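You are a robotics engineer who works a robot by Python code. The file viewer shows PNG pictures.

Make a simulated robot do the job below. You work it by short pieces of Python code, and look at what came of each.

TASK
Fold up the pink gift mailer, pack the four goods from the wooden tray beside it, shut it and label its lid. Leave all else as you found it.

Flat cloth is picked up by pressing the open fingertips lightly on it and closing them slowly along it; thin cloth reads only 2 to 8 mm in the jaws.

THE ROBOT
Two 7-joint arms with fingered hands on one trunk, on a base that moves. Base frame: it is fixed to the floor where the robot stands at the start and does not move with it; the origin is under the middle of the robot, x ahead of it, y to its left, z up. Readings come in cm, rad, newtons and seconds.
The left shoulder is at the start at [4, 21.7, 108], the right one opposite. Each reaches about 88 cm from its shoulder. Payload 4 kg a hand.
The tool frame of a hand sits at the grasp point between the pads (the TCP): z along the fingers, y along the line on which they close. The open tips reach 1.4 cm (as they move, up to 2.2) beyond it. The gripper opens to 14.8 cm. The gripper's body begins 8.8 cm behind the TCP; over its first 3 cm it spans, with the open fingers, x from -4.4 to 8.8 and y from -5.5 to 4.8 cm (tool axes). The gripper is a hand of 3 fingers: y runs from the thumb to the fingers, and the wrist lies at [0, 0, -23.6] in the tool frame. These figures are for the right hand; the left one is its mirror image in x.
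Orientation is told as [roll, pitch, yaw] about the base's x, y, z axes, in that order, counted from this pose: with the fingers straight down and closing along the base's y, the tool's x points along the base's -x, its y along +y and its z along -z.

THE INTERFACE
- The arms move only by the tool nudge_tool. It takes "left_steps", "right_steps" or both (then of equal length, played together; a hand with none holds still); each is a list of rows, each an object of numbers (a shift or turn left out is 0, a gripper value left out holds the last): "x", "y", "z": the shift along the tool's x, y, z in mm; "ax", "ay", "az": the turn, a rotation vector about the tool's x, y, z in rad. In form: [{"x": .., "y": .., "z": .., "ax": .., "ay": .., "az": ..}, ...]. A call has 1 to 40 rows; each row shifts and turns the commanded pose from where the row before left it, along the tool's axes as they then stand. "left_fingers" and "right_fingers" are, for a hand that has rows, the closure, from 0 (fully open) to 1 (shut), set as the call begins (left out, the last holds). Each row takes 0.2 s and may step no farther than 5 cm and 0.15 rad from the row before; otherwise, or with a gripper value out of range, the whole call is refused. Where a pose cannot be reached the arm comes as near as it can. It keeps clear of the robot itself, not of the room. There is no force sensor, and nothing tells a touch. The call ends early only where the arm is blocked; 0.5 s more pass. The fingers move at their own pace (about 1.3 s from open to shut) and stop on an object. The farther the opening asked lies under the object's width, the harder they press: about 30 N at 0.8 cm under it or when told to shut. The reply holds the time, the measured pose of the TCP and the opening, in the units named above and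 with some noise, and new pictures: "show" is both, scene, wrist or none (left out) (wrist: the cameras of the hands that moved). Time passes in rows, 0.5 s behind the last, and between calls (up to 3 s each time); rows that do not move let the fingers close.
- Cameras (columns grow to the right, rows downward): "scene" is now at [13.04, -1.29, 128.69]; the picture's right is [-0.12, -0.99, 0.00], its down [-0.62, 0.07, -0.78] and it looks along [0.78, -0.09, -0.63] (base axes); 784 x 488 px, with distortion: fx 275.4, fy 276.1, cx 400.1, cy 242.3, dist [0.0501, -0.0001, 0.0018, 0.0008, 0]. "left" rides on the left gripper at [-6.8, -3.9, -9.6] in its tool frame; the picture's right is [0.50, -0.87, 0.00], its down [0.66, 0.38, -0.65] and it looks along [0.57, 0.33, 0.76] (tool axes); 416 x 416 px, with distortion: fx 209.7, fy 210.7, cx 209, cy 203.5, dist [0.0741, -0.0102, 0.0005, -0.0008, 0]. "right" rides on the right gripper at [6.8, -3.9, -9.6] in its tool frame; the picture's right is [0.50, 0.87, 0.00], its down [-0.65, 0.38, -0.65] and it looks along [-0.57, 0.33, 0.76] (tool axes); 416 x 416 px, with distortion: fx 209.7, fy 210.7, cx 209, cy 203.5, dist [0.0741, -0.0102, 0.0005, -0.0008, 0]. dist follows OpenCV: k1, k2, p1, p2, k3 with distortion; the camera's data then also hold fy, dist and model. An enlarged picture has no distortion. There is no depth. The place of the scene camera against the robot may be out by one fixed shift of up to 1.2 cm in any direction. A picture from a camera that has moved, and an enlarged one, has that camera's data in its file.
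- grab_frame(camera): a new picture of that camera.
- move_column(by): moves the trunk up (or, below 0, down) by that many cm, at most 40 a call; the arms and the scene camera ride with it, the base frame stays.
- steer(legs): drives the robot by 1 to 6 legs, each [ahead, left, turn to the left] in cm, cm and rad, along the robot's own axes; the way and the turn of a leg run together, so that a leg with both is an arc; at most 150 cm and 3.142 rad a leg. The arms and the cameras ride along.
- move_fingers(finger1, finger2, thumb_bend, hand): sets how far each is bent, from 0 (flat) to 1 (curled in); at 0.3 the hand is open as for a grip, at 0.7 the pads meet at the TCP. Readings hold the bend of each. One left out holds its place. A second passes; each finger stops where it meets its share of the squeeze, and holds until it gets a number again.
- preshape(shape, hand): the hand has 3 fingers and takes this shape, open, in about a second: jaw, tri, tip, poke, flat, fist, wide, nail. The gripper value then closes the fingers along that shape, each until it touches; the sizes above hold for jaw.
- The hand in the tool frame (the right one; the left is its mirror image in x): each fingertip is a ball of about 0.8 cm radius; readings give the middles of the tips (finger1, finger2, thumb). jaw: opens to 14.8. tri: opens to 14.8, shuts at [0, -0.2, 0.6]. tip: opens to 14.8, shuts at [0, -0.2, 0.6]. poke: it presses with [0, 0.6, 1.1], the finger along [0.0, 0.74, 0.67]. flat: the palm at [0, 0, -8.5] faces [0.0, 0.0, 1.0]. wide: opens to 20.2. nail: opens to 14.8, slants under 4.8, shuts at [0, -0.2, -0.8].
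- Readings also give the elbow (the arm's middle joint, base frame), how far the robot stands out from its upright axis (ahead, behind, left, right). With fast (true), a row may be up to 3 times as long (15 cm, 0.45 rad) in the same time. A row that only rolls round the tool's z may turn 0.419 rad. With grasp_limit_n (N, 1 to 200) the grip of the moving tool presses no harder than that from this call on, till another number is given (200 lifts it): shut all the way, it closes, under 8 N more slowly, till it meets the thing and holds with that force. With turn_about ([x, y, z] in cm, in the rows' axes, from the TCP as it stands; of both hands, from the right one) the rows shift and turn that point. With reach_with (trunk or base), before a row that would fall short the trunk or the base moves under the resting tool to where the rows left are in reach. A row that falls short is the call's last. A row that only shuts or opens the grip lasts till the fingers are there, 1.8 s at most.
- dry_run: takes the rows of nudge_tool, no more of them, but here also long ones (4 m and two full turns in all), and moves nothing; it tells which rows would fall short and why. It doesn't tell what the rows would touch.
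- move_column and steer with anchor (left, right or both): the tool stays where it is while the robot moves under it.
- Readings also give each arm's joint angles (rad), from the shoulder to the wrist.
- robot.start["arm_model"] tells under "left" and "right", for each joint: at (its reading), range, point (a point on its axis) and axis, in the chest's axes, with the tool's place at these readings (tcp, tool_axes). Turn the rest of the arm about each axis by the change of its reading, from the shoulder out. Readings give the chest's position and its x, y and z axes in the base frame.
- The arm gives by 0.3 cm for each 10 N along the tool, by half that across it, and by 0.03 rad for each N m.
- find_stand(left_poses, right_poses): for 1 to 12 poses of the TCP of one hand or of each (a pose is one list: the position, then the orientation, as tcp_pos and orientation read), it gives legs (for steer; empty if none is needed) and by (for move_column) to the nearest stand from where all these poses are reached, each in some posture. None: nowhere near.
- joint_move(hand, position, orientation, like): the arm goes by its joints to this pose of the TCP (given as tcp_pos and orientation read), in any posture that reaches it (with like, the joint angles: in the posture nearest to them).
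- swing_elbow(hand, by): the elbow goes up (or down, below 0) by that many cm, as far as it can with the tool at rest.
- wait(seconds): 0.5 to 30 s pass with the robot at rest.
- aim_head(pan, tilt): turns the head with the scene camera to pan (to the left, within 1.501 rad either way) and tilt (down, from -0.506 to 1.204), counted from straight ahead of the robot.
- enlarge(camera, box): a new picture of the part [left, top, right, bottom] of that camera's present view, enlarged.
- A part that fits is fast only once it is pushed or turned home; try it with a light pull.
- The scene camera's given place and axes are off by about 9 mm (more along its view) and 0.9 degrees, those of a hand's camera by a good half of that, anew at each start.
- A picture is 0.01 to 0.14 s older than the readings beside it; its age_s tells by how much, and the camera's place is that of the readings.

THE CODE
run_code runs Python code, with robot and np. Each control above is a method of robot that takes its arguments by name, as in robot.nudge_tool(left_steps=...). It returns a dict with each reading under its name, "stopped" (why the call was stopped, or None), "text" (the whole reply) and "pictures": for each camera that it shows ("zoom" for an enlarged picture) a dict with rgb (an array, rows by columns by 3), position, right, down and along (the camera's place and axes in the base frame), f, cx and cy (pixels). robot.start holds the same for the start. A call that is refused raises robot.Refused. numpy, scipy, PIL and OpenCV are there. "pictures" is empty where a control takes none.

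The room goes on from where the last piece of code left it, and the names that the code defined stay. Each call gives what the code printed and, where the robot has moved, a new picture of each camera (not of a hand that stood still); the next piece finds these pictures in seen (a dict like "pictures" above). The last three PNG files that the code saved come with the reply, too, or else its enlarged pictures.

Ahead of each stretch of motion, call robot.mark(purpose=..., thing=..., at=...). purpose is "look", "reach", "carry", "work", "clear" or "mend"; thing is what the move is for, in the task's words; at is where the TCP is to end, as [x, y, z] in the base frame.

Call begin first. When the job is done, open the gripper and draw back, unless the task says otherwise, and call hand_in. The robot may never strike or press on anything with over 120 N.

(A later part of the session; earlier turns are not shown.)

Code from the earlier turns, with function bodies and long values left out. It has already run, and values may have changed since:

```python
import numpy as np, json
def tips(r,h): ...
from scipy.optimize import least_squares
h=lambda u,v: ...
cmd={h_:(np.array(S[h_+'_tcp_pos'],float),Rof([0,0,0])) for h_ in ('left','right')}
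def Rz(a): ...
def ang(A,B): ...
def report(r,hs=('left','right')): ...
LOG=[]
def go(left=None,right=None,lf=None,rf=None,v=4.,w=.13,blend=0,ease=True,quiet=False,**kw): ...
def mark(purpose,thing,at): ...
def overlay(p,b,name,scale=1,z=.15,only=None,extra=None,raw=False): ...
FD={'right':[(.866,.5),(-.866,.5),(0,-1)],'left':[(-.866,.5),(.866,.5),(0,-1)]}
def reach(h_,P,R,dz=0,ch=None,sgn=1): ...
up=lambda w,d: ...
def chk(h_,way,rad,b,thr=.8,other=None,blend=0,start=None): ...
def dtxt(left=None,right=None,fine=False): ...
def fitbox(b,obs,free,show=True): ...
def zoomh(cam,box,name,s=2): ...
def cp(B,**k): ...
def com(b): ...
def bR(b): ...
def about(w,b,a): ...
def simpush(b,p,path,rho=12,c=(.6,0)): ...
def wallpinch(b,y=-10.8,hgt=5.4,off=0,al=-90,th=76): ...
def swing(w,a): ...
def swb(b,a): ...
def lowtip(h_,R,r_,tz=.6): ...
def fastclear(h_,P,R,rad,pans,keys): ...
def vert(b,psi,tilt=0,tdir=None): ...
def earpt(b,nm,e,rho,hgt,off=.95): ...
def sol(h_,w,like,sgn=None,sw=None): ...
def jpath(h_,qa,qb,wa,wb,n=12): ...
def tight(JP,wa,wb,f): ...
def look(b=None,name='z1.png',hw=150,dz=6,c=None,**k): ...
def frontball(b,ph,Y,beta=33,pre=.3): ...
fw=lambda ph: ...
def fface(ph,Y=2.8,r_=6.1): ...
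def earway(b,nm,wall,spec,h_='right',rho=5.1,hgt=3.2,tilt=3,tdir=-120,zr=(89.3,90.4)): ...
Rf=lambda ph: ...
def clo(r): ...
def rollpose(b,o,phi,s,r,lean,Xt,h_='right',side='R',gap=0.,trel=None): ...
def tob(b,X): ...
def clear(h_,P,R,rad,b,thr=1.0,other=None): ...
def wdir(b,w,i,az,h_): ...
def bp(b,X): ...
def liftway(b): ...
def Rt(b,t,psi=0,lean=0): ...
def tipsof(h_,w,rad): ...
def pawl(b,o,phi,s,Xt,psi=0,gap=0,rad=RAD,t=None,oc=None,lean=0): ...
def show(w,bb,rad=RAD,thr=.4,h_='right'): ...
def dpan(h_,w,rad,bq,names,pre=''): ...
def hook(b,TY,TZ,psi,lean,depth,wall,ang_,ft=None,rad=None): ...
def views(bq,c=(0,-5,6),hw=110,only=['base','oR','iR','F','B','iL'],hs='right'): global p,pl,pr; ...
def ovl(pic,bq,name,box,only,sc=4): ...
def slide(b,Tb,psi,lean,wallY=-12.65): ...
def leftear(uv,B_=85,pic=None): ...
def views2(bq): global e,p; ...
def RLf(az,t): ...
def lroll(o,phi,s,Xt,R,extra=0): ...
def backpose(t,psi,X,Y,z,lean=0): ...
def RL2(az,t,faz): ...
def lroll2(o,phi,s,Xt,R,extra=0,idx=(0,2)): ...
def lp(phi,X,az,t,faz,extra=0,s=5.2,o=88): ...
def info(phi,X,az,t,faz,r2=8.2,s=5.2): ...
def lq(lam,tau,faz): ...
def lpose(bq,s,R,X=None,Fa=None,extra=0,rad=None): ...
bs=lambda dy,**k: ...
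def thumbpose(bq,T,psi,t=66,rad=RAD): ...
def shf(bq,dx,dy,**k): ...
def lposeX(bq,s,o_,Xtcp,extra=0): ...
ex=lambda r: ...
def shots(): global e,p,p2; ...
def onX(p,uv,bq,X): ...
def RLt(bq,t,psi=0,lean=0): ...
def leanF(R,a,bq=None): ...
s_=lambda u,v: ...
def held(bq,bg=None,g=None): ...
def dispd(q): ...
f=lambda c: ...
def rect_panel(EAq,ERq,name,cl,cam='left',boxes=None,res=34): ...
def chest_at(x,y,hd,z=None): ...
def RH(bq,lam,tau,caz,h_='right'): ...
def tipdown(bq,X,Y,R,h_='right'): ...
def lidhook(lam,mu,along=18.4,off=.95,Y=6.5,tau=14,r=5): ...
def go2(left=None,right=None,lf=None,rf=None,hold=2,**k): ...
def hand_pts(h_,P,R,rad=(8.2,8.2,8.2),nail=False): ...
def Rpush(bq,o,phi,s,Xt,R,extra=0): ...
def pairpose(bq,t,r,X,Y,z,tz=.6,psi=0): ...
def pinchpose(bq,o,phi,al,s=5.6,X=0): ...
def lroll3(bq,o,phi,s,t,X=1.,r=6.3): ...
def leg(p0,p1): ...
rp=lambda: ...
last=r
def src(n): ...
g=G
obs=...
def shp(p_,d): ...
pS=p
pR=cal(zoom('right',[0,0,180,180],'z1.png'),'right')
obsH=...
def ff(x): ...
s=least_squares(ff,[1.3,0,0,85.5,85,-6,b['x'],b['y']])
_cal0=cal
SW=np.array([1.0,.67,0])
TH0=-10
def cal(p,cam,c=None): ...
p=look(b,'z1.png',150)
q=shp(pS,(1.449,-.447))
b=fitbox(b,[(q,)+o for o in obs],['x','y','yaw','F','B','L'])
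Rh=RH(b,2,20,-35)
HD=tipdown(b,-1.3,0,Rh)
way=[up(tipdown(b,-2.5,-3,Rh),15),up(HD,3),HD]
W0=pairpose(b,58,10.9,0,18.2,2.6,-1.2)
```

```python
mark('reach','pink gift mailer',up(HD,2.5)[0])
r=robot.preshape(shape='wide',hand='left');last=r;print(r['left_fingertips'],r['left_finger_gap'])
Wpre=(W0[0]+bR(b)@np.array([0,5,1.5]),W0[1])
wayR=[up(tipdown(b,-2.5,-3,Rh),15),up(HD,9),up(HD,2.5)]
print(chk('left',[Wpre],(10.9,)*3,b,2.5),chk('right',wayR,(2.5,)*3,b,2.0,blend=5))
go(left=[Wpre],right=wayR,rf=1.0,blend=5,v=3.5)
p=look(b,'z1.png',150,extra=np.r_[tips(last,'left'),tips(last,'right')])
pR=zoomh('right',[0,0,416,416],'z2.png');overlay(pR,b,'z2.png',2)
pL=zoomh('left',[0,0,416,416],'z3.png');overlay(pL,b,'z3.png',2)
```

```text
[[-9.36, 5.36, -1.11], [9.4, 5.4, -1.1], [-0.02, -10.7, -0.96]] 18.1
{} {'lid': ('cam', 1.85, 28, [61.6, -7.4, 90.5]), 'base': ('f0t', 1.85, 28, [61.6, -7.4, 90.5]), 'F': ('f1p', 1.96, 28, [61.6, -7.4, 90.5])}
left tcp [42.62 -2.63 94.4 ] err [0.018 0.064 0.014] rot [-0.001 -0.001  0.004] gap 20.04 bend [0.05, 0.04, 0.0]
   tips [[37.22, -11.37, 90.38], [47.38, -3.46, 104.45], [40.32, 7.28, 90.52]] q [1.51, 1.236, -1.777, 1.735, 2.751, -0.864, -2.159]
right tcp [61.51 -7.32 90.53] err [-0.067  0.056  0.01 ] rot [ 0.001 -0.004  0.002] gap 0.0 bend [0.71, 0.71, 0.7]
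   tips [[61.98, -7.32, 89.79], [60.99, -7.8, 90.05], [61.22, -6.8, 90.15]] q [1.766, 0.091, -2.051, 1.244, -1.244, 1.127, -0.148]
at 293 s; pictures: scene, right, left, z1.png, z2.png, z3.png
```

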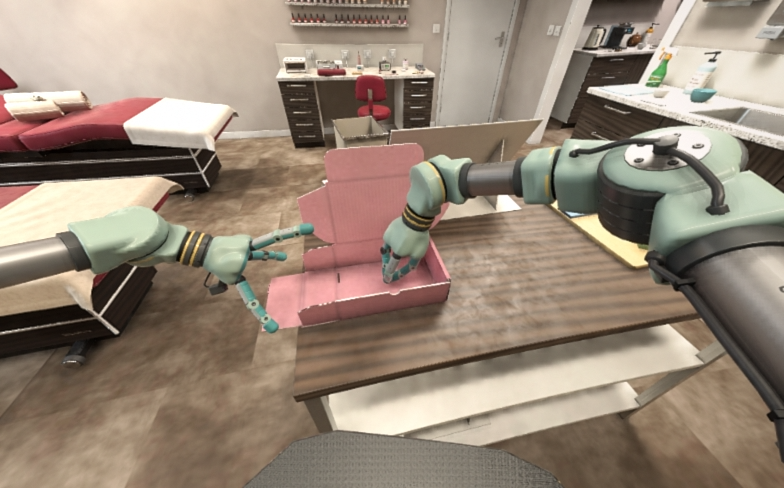

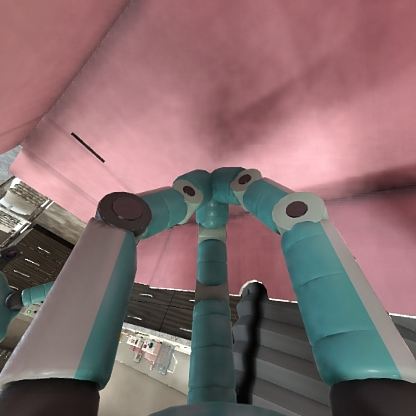

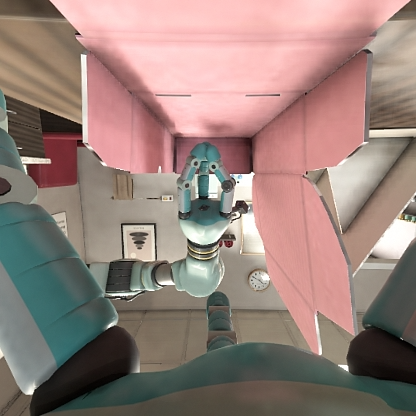

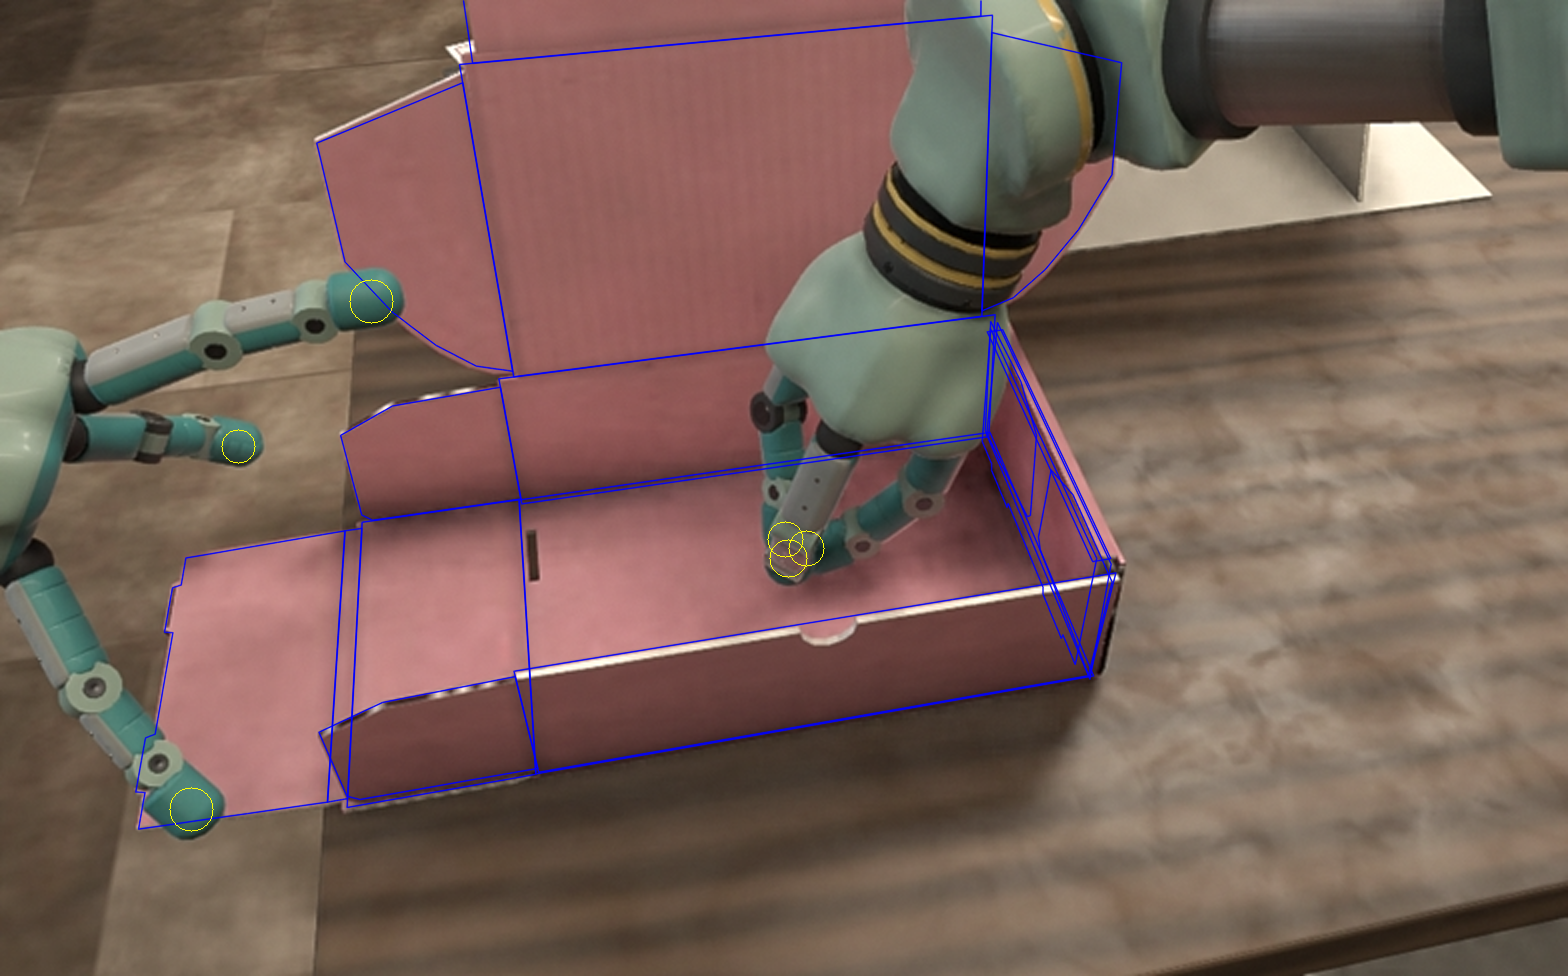

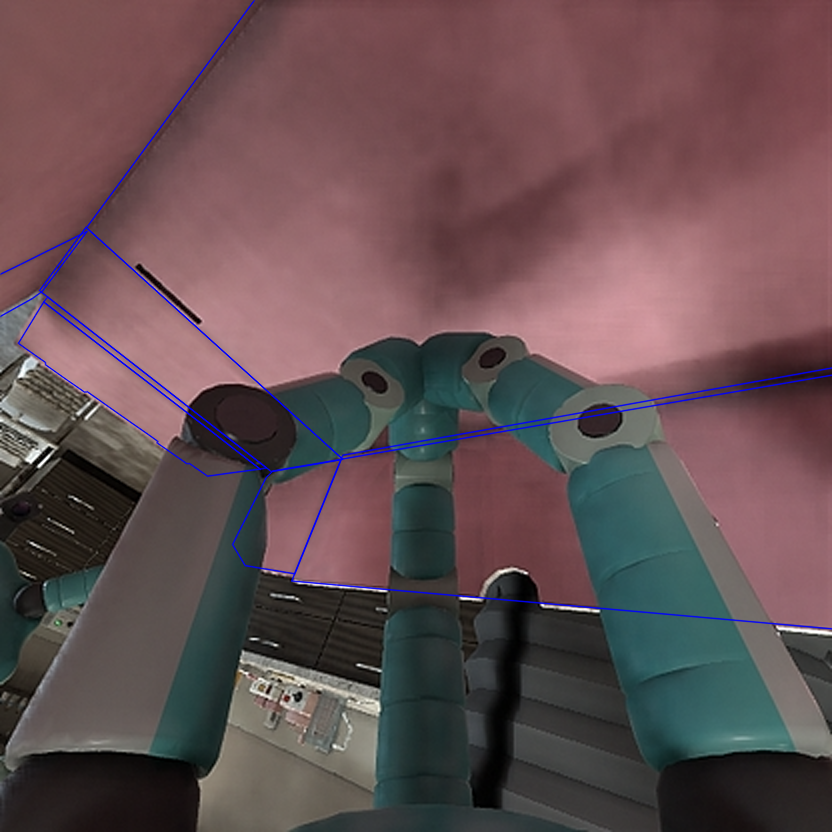

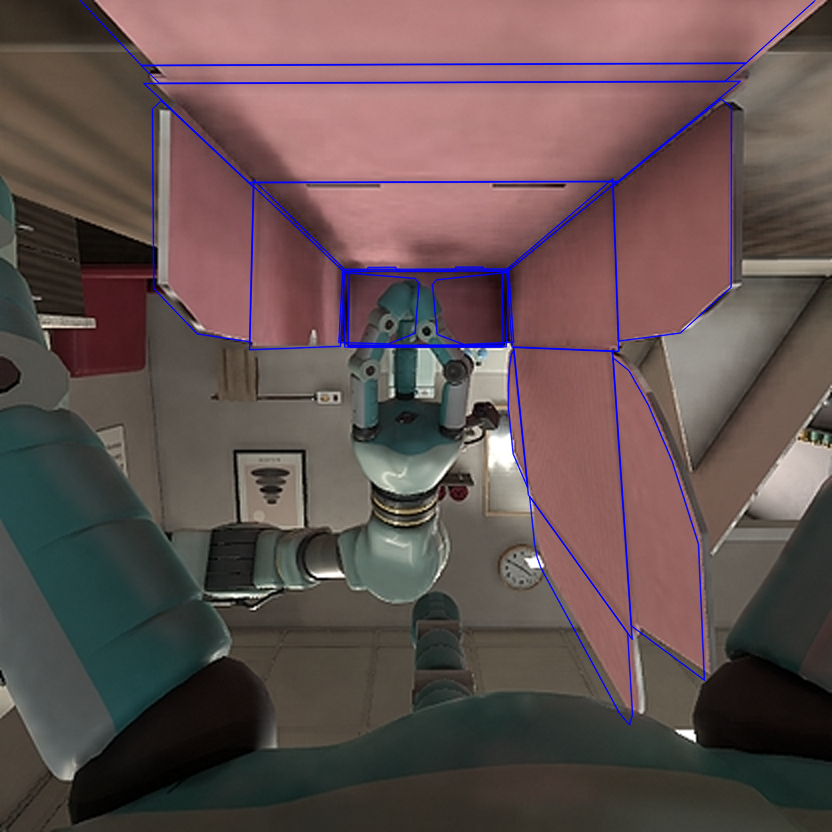

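```python
oth=(*HD,(1,1,1))
for t in (58,62):
  for (r_,Y,z,e) in [(3,8.3,3.4,130),(5,7.3,3.1,150),(7.3,6.2,2.9,173)]:
    w=pairpose(b,t,r_,0,Y,z);print(t,r_,np.round(tob(b,w[0]),1),clear('left',*w,(r_,)*3,dict(b,eFL=e,eBL=e),2.5,other=oth))
for Yh in (-1.5,-3):
  H2=tipdown(b,-1.3,Yh,Rh);print(Yh,clear('right',*H2,(1,1,1),b,2.0), clear('left',*pairpose(b,60,7.3,0,6.2,2.9),(7.3,)*3,None,5,other=(*H2,(1,1,1))))
```

```text
58 3 [-0.  8.  5.] {'base': ('f2t', 2.45), 'F': ('f0p', 2.46), 'eFL': ('f0t', 0.07), 'eBL': ('f2t', 0.11), 'sL': ('cam', 2.48), 'iL': ('cam', 2.04)}
58 5 [0.  6.5 5.5] {'base': ('f2t', 2.15), 'F': ('f0p', 1.48), 'B': ('f2p', 1.57), 'eFL': ('f0t', 0.09), 'eBL': ('f2t', 0.13), 'table': ('f2t', 2.5)}
58 7.3 [0.  4.8 6.3] {'base': ('f2t', 1.95), 'F': ('f0t', 0.64), 'B': ('f2t', 0.69), 'eFL': ('f0t', -0.01), 'eBL': ('f2t', 0.04), 'lid': ('f2p', 1.55), 'dL': ('f2p', 1.71), 'table': ('f2t', 2.3), 'hand': ('f1t', 0.39)}
62 3 [0.  8.1 5. ] {'base': ('f2t', 2.45), 'F': ('f0p', 2.48), 'eFL': ('f0t', 0.07), 'eBL': ('f2t', 0.11), 'oL': ('cam', 2.09), 'sL': ('cam', 1.68), 'iL': ('cam', 1.02), 'table': ('cam', 1.88)}
62 5 [0.  6.7 5.6] {'base': ('f2t', 2.15), 'F': ('f0p', 1.51), 'B': ('f2p', 1.59), 'eFL': ('f0t', 0.09), 'eBL': ('f2t', 0.13), 'oL': ('cam', 1.96), 'sL': ('cam', 1.85), 'iL': ('cam', 1.6), 'table': ('cam', 2.2)}
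62 7.3 [0.  5.  6.4] {'base': ('f2t', 1.95), 'F': ('f0t', 0.64), 'B': ('f2t', 0.69), 'eFL': ('f0t', -0.01), 'eBL': ('f2t', 0.04), 'sL': ('cam', 2.43), 'iL': ('cam', 2.41), 'lid': ('f2p', 1.72), 'dL': ('f2p', 1.91), 'table': ('f2t', 2.3), 'hand': ('f1t', 1.05)}
-1.5 {'base': ('f0t', -0.14), 'F': ('f1p', 1.91), 'oR': ('cam', 1.95), 'sR': ('cam', 1.61), 'iR': ('cam', 1.61), 'lid': ('cam', 1.52), 'dR': ('cam', 1.53), 'table': ('f0t', 0.21)} {'table': ('f2t', 2.3), 'hand': ('f1t', 2.17)}
-3 {'base': ('f0t', -0.14), 'F': ('f1p', 1.91), 'eFR': ('f0p', 1.27), 'eBR': ('cam', 1.65), 'oR': ('f0p', 1.27), 'sR': ('f0p', 0.56), 'iR': ('f0p', 0.54), 'lid': ('cam', 1.76), 'dR': ('cam', 1.52), 'table': ('f0t', 0.21)} {'table': ('f2t', 2.3), 'hand': ('f1t', 3.65)}
at 293 s; pictures: none, as the robot has not moved
```

```python
HD=tipdown(b,-1.3,-1.5,Rh);oth=(*HD,(1,1,1))
W0=pairpose(b,58,10.85,.08,18.2,2.6,-1.1)
mark('reach','pink gift mailer',W0[0])
go(left=[W0],right=[up(HD,1.0),up(HD,-1.1)],v=1.6,blend=.8)
mark('work','pink gift mailer',W0[0])
go2(left=[cmd['left']],lf=.78,hold=3)
print([np.round(tob(b,x),1) for x in tips(last,'left')])
p=look(b,'z1.png',110,c=bp(b,(0,8,5)),extra=tips(last,'left'),only=['base','F','B','oL','iL'])
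```

```text
left tcp [47.43 -3.56 93.03] err [-0.013 -0.095  0.112] rot [ 0.002 -0.     0.003] gap 20.08 bend [0.04, 0.04, 0.0]
   tips [[41.85, -12.37, 88.99], [52.19, -4.41, 103.07], [45.13, 6.36, 89.17]] q [1.382, 1.138, -1.648, 1.749, 2.592, -0.77, -2.051]
right tcp [63.05 -7.4  87.73] err [-0.004  0.236  0.81 ] rot [ 0.002  0.002 -0.   ] gap 0.0 bend [0.71, 0.71, 0.7]
   tips [[63.51, -7.4, 86.99], [62.51, -7.77, 87.15], [62.76, -6.88, 87.35]] q [1.71, 0.108, -2.065, 1.216, -1.253, 1.103, -0.185]
left tcp [47.51 -3.47 92.99] err [ 0.067 -0.005  0.072] rot [ 0.002 -0.     0.003] gap 16.68 bend [0.05, 0.45, 0.06]
   tips [[42.04, -12.13, 88.99], [50.84, -4.05, 97.19], [45.66, 5.81, 89.1]] q [1.381, 1.136, -1.648, 1.747, 2.592, -0.771, -2.051]
[array([-9.4, 18.2,  2.7]), array([ 0.1, 10.9, 10.9]), array([ 8.9, 17.8,  2.8])]
at 297 s; pictures: scene, right, left, z1.png
```

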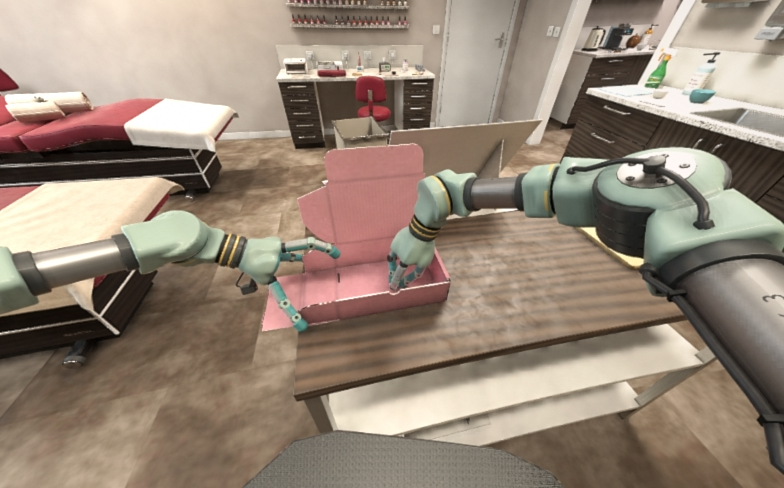

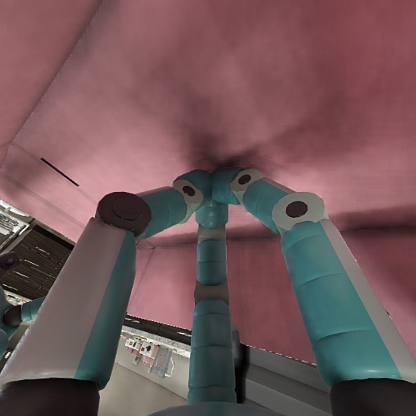

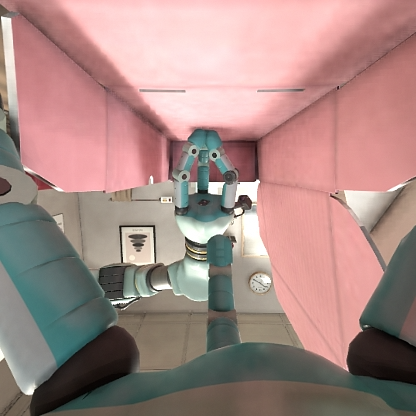

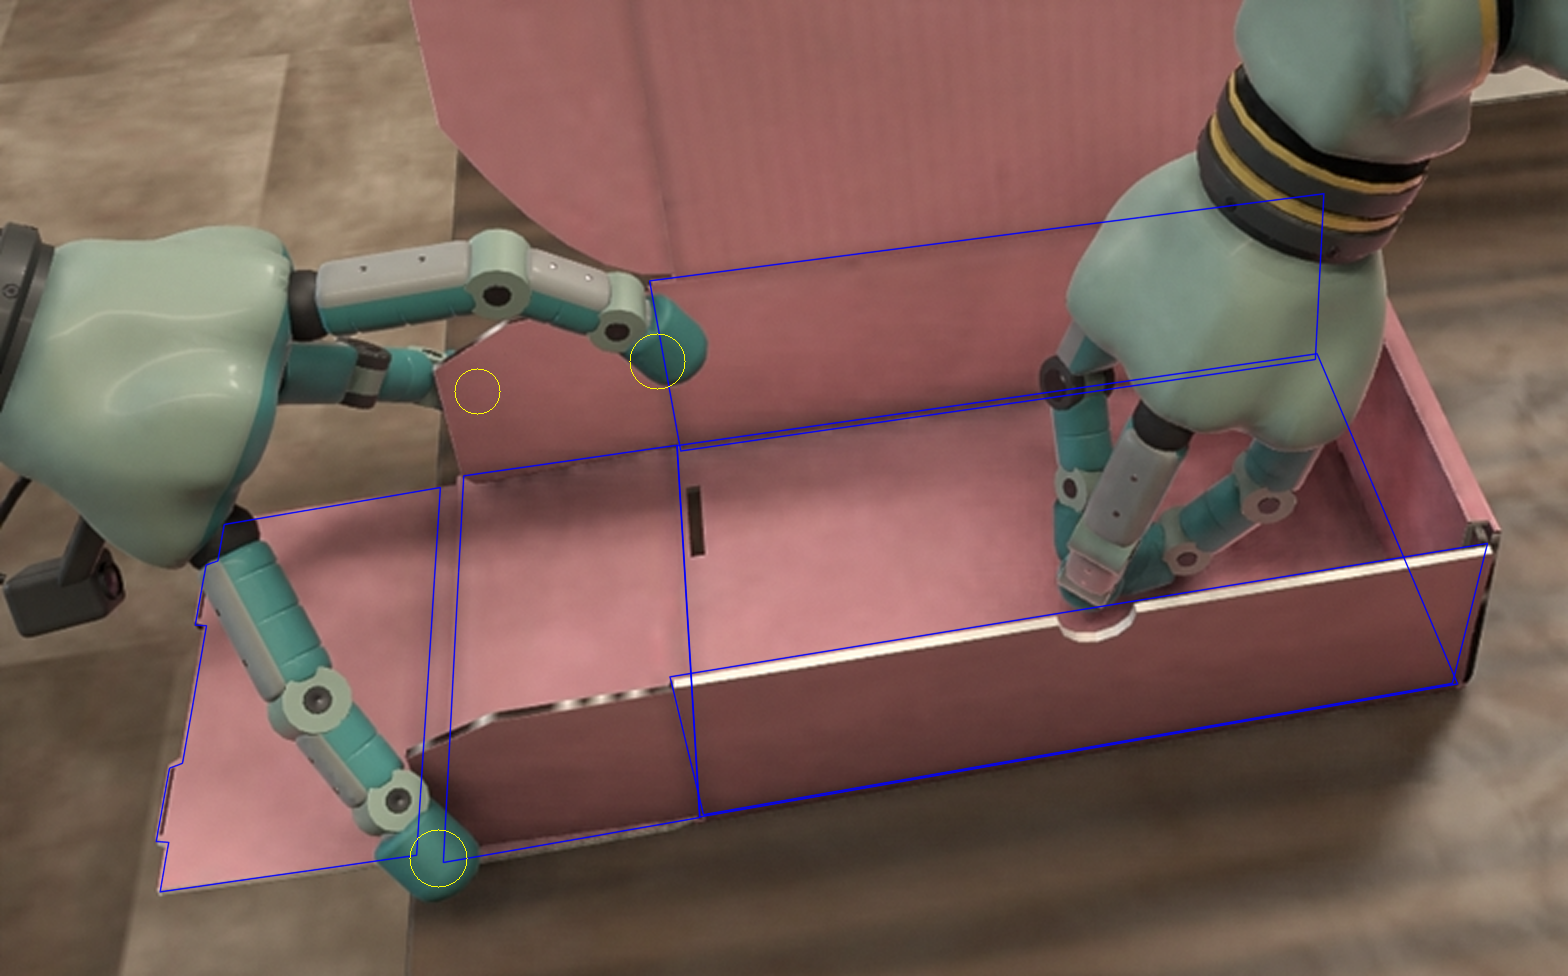

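```python
r=robot.wait(seconds=.5);last=r;report(r)
print([np.round(tob(b,x),1) for x in tips(last,'left')])
p=look(b,'z1.png',110,c=bp(b,(0,8,5)),extra=tips(last,'left'),only=['base','F','B','oL','iL'])
```

```text
left tcp [47.5  -3.47 92.99] err [ 0.057 -0.005  0.072] rot [ 0.002 -0.     0.003] gap 15.58 bend [0.05, 0.54, 0.03]
   tips [[42.03, -12.13, 88.99], [49.98, -3.89, 95.82], [45.65, 5.81, 89.1]] q [1.381, 1.136, -1.648, 1.747, 2.592, -0.771, -2.051]
right tcp [63.05 -7.39 87.73] err [-0.004  0.246  0.81 ] rot [ 0.001  0.001 -0.   ] gap 0.0 bend [0.71, 0.71, 0.7]
   tips [[63.51, -7.39, 86.99], [62.51, -7.76, 87.15], [62.76, -6.87, 87.35]] q [1.712, 0.108, -2.065, 1.216, -1.253, 1.103, -0.185]
[array([-9.4, 18.2,  2.7]), array([ 0.1, 11.8,  9.5]), array([ 8.9, 17.8,  2.8])]
at 298 s; pictures: scene, left, z1.png
```

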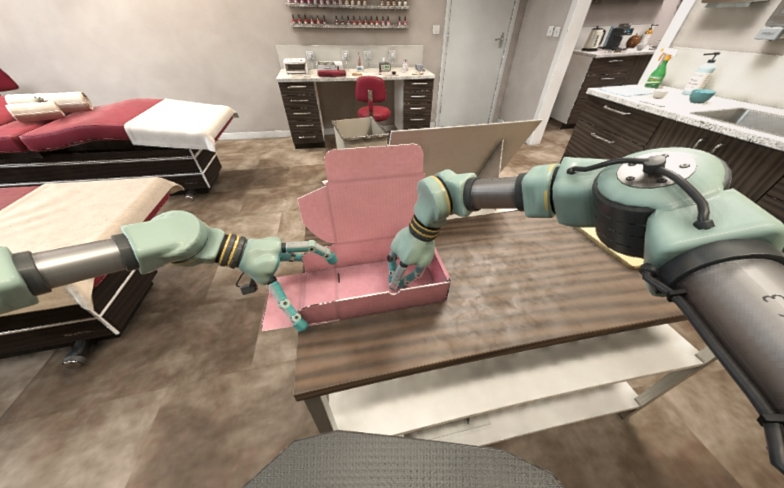

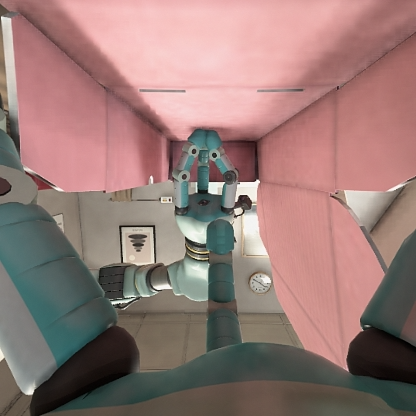

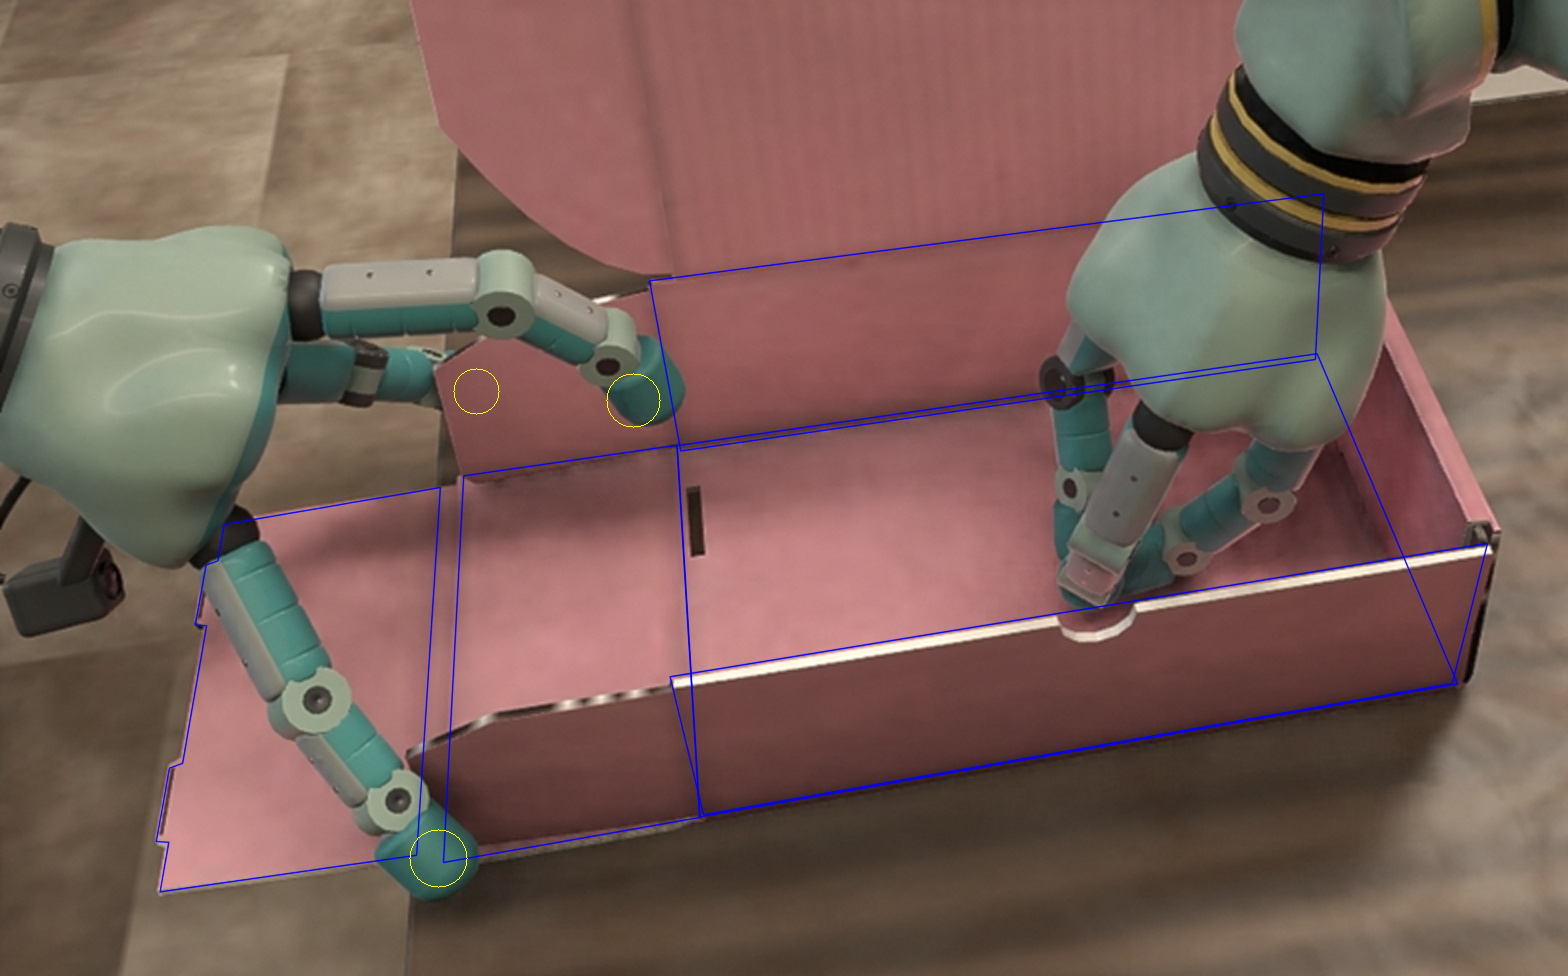

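```python
print(LOG[-1]['text'][:1500]);print('----');print(last['text'][:600])
import re
for i,r_ in enumerate(LOG):
    for l in r_['text'].split('\n'):
        if re.search('limit|squeez|press|force| N',l): print(i,l[:200])
```

```text
clock: 297.2
left_tcp_pos: [47.51, -3.47, 92.99]
left_orientation: [0.673, 0.826, -2.486]
left_finger_gap: 16.68
left_shape: wide
left_bend: [0.05, 0.45, 0.06]
left_fingertips: [[-9.46, 5.48, -1.21], [4.64, 2.68, 0.64], [-0.02, -10.2, -0.82]]
left_joint angles: [1.381, 1.136, -1.648, 1.747, 2.592, -0.771, -2.051]
left_elbow: [4.83, -15.41, 112.62]
right_tcp_pos: [63.05, -7.39, 87.73]
right_orientation: [-0.187, -0.3, -2.845]
right_finger_gap: 0.0
right_shape: jaw
right_bend: [0.71, 0.71, 0.7]
right_fingertips: [[0.64, 0.24, 0.54], [-0.42, 0.33, 0.69], [-0.01, -0.5, 0.5]]
right_joint angles: [1.712, 0.108, -2.065, 1.216, -1.253, 1.103, -0.185]
right_elbow: [81.49, -33.83, 119.94]
left joints allow a turn about the tool's z of: [2.269, -5.236]
trunk travel left (down, up): [-32.9, 17.7]
robot x, y, heading: [42.21, -58.98, 1.09]
stands out: [66.6, 27.6, 60.5, 30.7]
chest position: [42.48, -58.71, 116.09]
chest axes: [[0.4624, 0.8867, -0.0023], [-0.8867, 0.4624, -0.0013], [-0.0001, 0.0027, 1.0]]
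head pan, tilt: [0.098, 0.698]
----
clock: 297.7
left_tcp_pos: [47.5, -3.47, 92.99]
left_orientation: [0.673, 0.826, -2.486]
left_finger_gap: 15.58
left_shape: wide
left_bend: [0.05, 0.54, 0.03]
left_fingertips: [[-9.46, 5.48, -1.21], [3.24, 1.86, 0.63], [-0.02, -10.2, -0.82]]
left_joint angles: [1.381, 1.136, -1.648, 1.747, 2.592, -0.771, -2.051]
left_elbow: [4.72, -15.09, 112.45]
right_tcp_pos: [63.05, -7.39, 87.73]
right_orientation: [-0.187, -0.3, -2.845]
right_finger_gap: 0.0
right_shape: jaw
right_bend: [0.71, 0.71, 0.7]
right_fingertips: [[0.64, 0.24, 0.54], [-0.42, 0.33, 0.69], [-0.01, -0.5, 0.5]]
right_joint angles: [1.
at 298 s; pictures: none, as the robot has not moved
```

```python
r=robot.move_fingers(finger1=.58,finger2=.58,thumb_bend=.58,hand='left');last=r;report(r)
print([np.round(tob(b,x),1) for x in tips(last,'left')])
p=look(b,'z1.png',110,c=bp(b,(0,8,5)),extra=tips(last,'left'),only=['base','F','B','oL','iL'])
```

```text
left tcp [47.44 -3.43 93.12] err [-0.003  0.035  0.202] rot [0.002 0.001 0.003] gap 7.82 bend [0.32, 0.57, 0.64]
   tips [[44.91, -9.71, 89.41], [49.63, -3.84, 95.53], [47.98, -1.26, 91.5]] q [1.382, 1.138, -1.649, 1.747, 2.59, -0.773, -2.049]
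right tcp [63.04 -7.39 87.73] err [-0.014  0.246  0.81 ] rot [ 0.001  0.001 -0.   ] gap 0.0 bend [0.71, 0.71, 0.7]
   tips [[63.5, -7.39, 86.99], [62.5, -7.76, 87.15], [62.75, -6.87, 87.35]] q [1.712, 0.108, -2.065, 1.218, -1.253, 1.103, -0.185]
[array([-6.5, 15.8,  3.1]), array([ 0.1, 12.2,  9.2]), array([ 2.3, 14.2,  5.2])]
at 299 s; pictures: scene, left, z1.png
```

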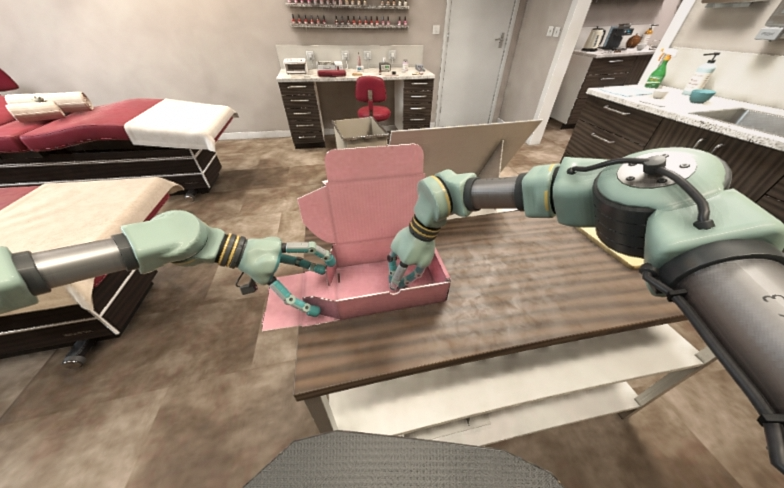

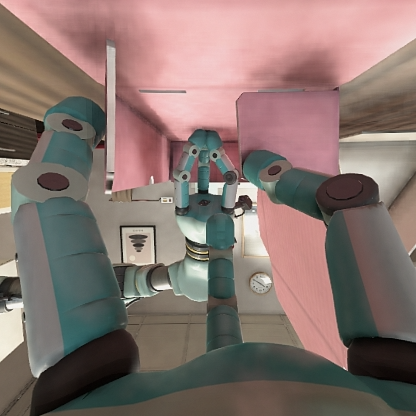

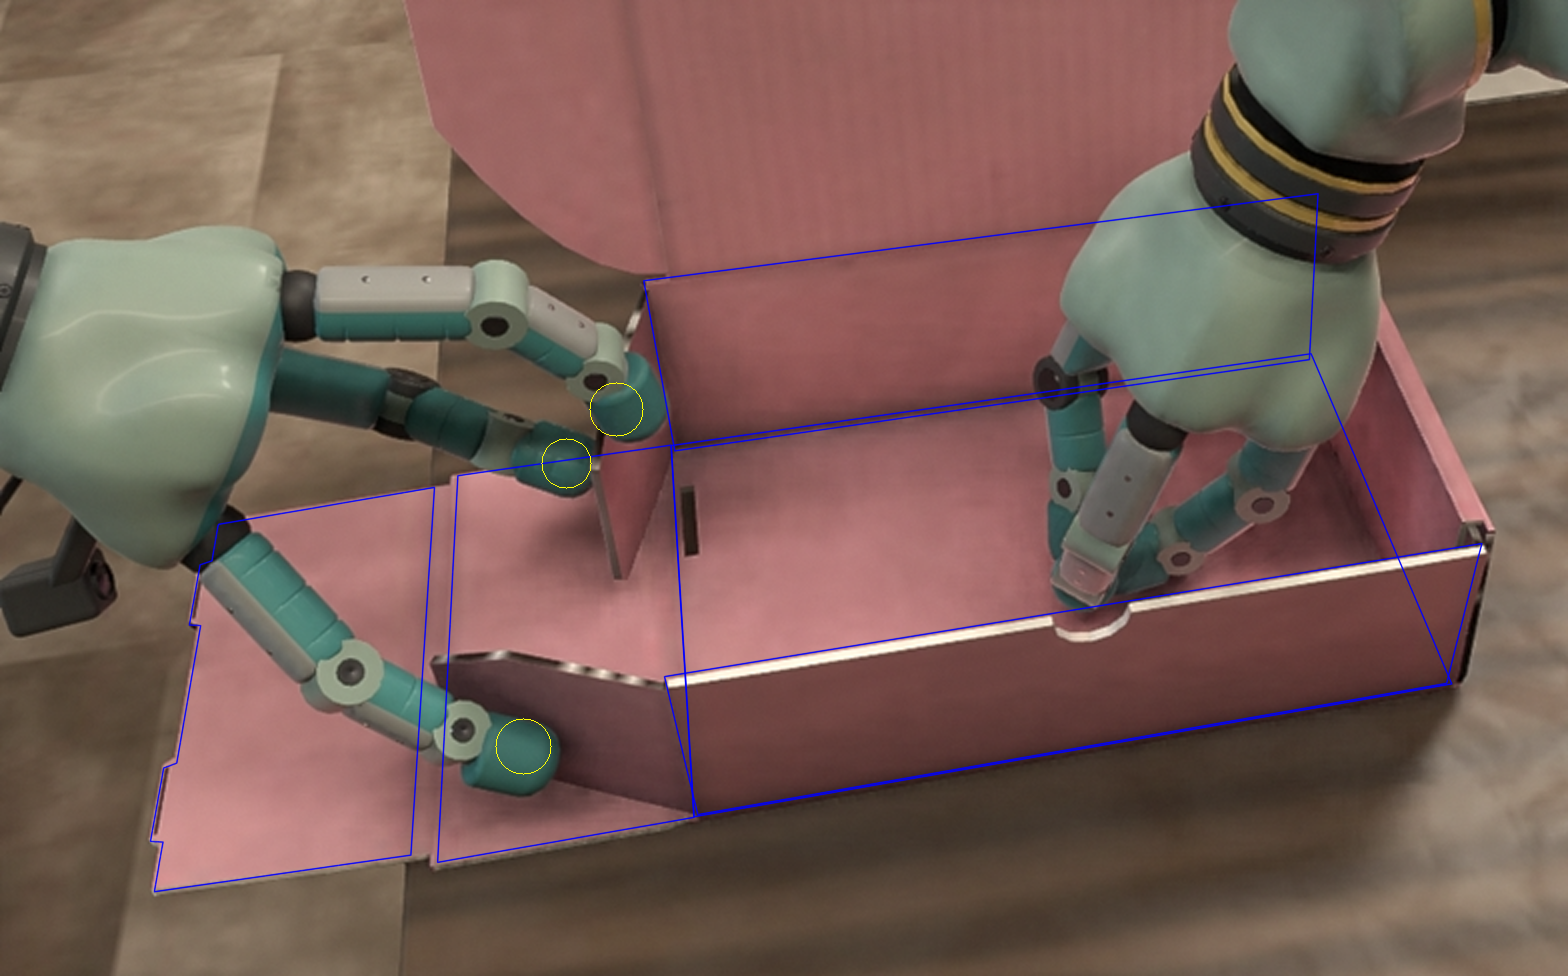

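```python
r=robot.move_fingers(finger1=.58,finger2=.58,thumb_bend=.58,hand='left');last=r;report(r,['left'])
print([np.round(tob(b,x),1) for x in tips(last,'left')])
p=look(b,'z1.png',110,c=bp(b,(0,8,5)),extra=tips(last,'left'),only=['base','F','B','oL','iL'])
```

```text
left tcp [47.48 -3.42 93.12] err [0.037 0.045 0.202] rot [ 0.002 -0.001  0.004] gap 7.37 bend [0.35, 0.57, 0.64]
   tips [[45.06, -9.39, 89.65], [49.67, -3.82, 95.53], [48.02, -1.25, 91.51]] q [1.381, 1.138, -1.648, 1.747, 2.59, -0.77, -2.049]
[array([-6.2, 15.7,  3.4]), array([ 0.1, 12.1,  9.2]), array([ 2.4, 14.2,  5.2])]
at 301 s; pictures: scene, left, z1.png
```

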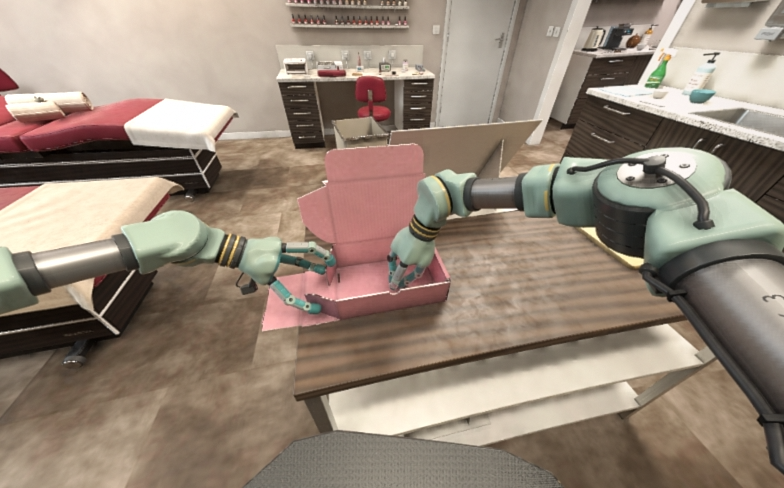

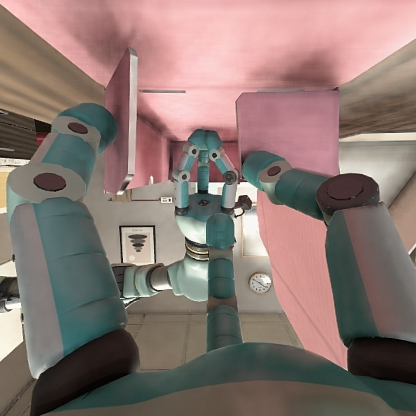

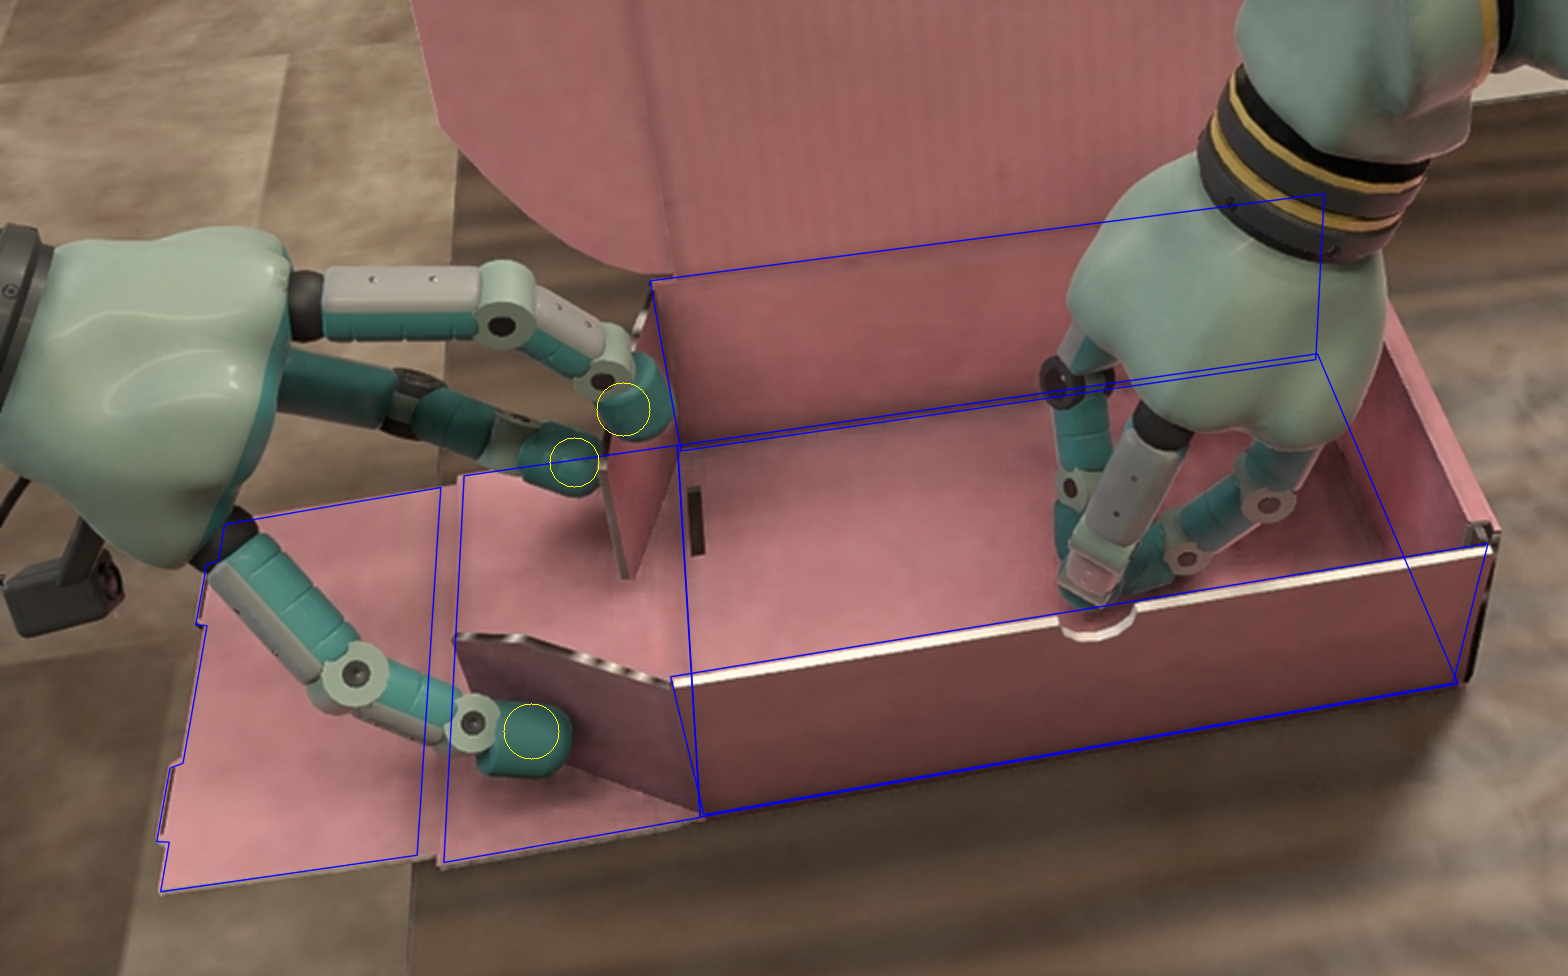

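```python
w=(cmd['left'][0]+bR(b)@np.array([0,0,-.8]),cmd['left'][1])
go(left=[w],grasp_limit_n=200,ease=False,quiet=True)
print(last['left_bend'])
r=robot.move_fingers(finger1=.58,finger2=.58,thumb_bend=.58,hand='left');last=r;report(r,['left'])
print([np.round(tob(b,x),1) for x in tips(last,'left')])
p=look(b,'z1.png',110,c=bp(b,(0,8,5)),extra=tips(last,'left'),only=['base','F','B','oL','iL'])
```

```text
[0.36, 0.57, 0.59]
left tcp [47.48 -3.45 92.29] err [0.037 0.015 0.172] rot [0.003 0.002 0.006] gap 5.34 bend [0.48, 0.57, 0.56]
   tips [[46.27, -7.34, 89.87], [49.67, -3.85, 94.69], [47.37, -0.72, 90.75]] q [1.36, 1.133, -1.641, 1.74, 2.59, -0.763, -2.068]
[array([-3.9, 14.9,  3.6]), array([ 0.1, 12.1,  8.4]), array([ 2.8, 14.9,  4.4])]
at 304 s; pictures: scene, left, z1.png
```

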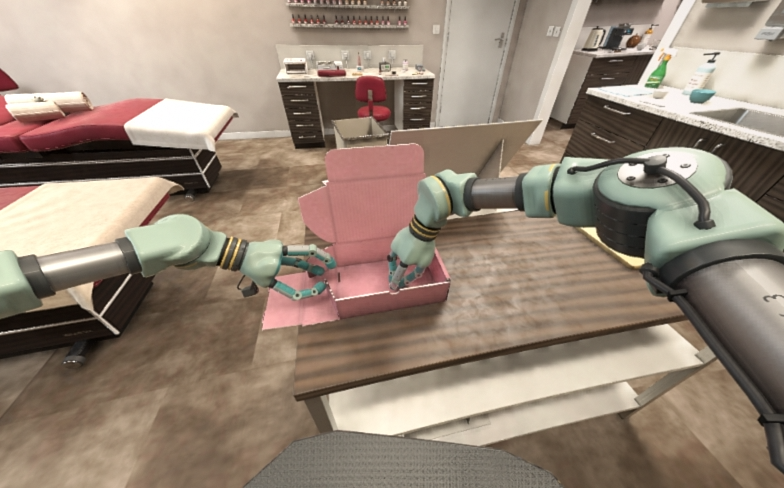

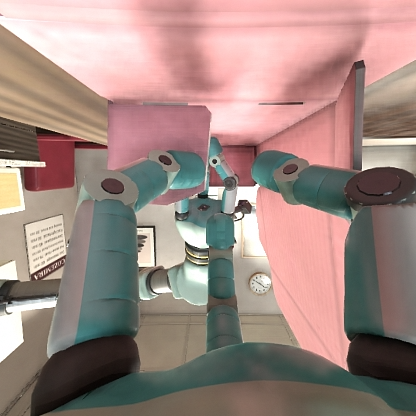

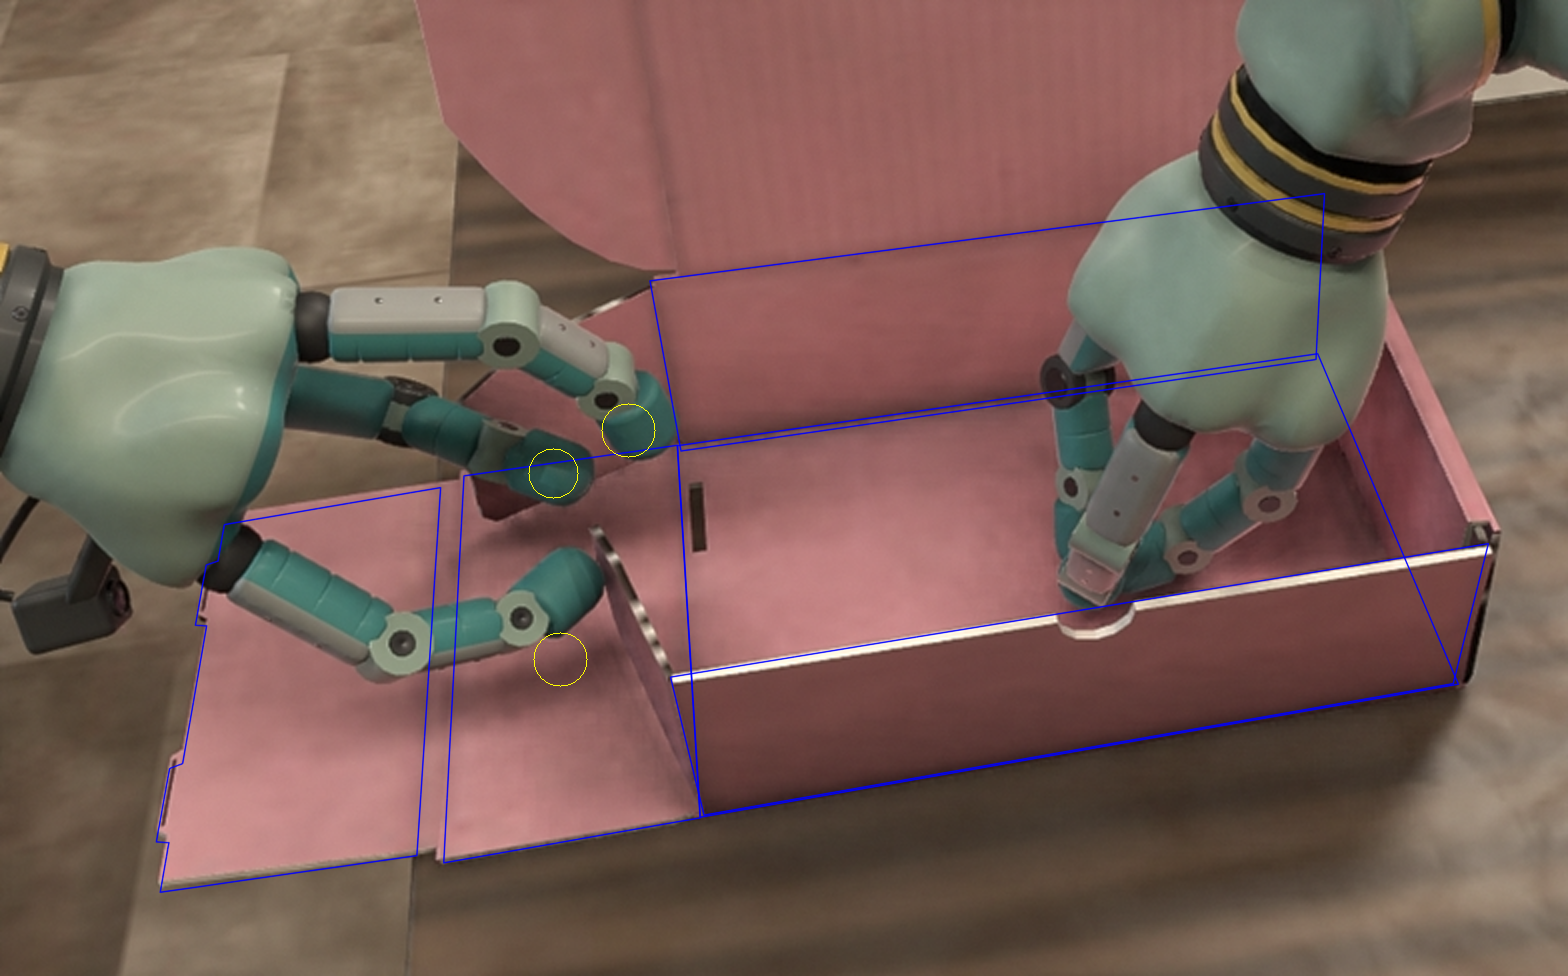

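```python
W1=pairpose(b,58,9.9,.08,20.6,2.3,-.25)
print(np.round(tob(b,W1[0])-tob(b,cmd['left'][0]),1),clear('left',*W1,(9.9,)*3,dict(b,eFL=25,eBL=17),1.5))
mark('mend','pink gift mailer',W1[0])
go(left=[W1,W1],lf=.1,v=1.2)
print([np.round(tob(b,x),1) for x in tips(last,'left')])
p=look(b,'z1.png',110,c=bp(b,(0,8,5)),extra=tips(last,'left'),only=['base','F','B','oL','iL'])
```

```text
[0.  3.4 0.5] {}
left tcp [44.2 -3.  92.8] err [ 0.078 -0.12   0.135] rot [-0.     0.002  0.003] gap 18.46 bend [0.16, 0.16, 0.08]
   tips [[39.75, -10.77, 88.94], [49.07, -3.79, 101.46], [42.48, 6.18, 88.92]] q [1.335, 1.201, -1.599, 1.724, 2.655, -0.853, -2.103]
[array([-8.4, 20.7,  2.6]), array([ 0. , 12.7, 15.2]), array([ 8.7, 21. ,  2.6])]
at 306 s; pictures: scene, left, z1.png
```

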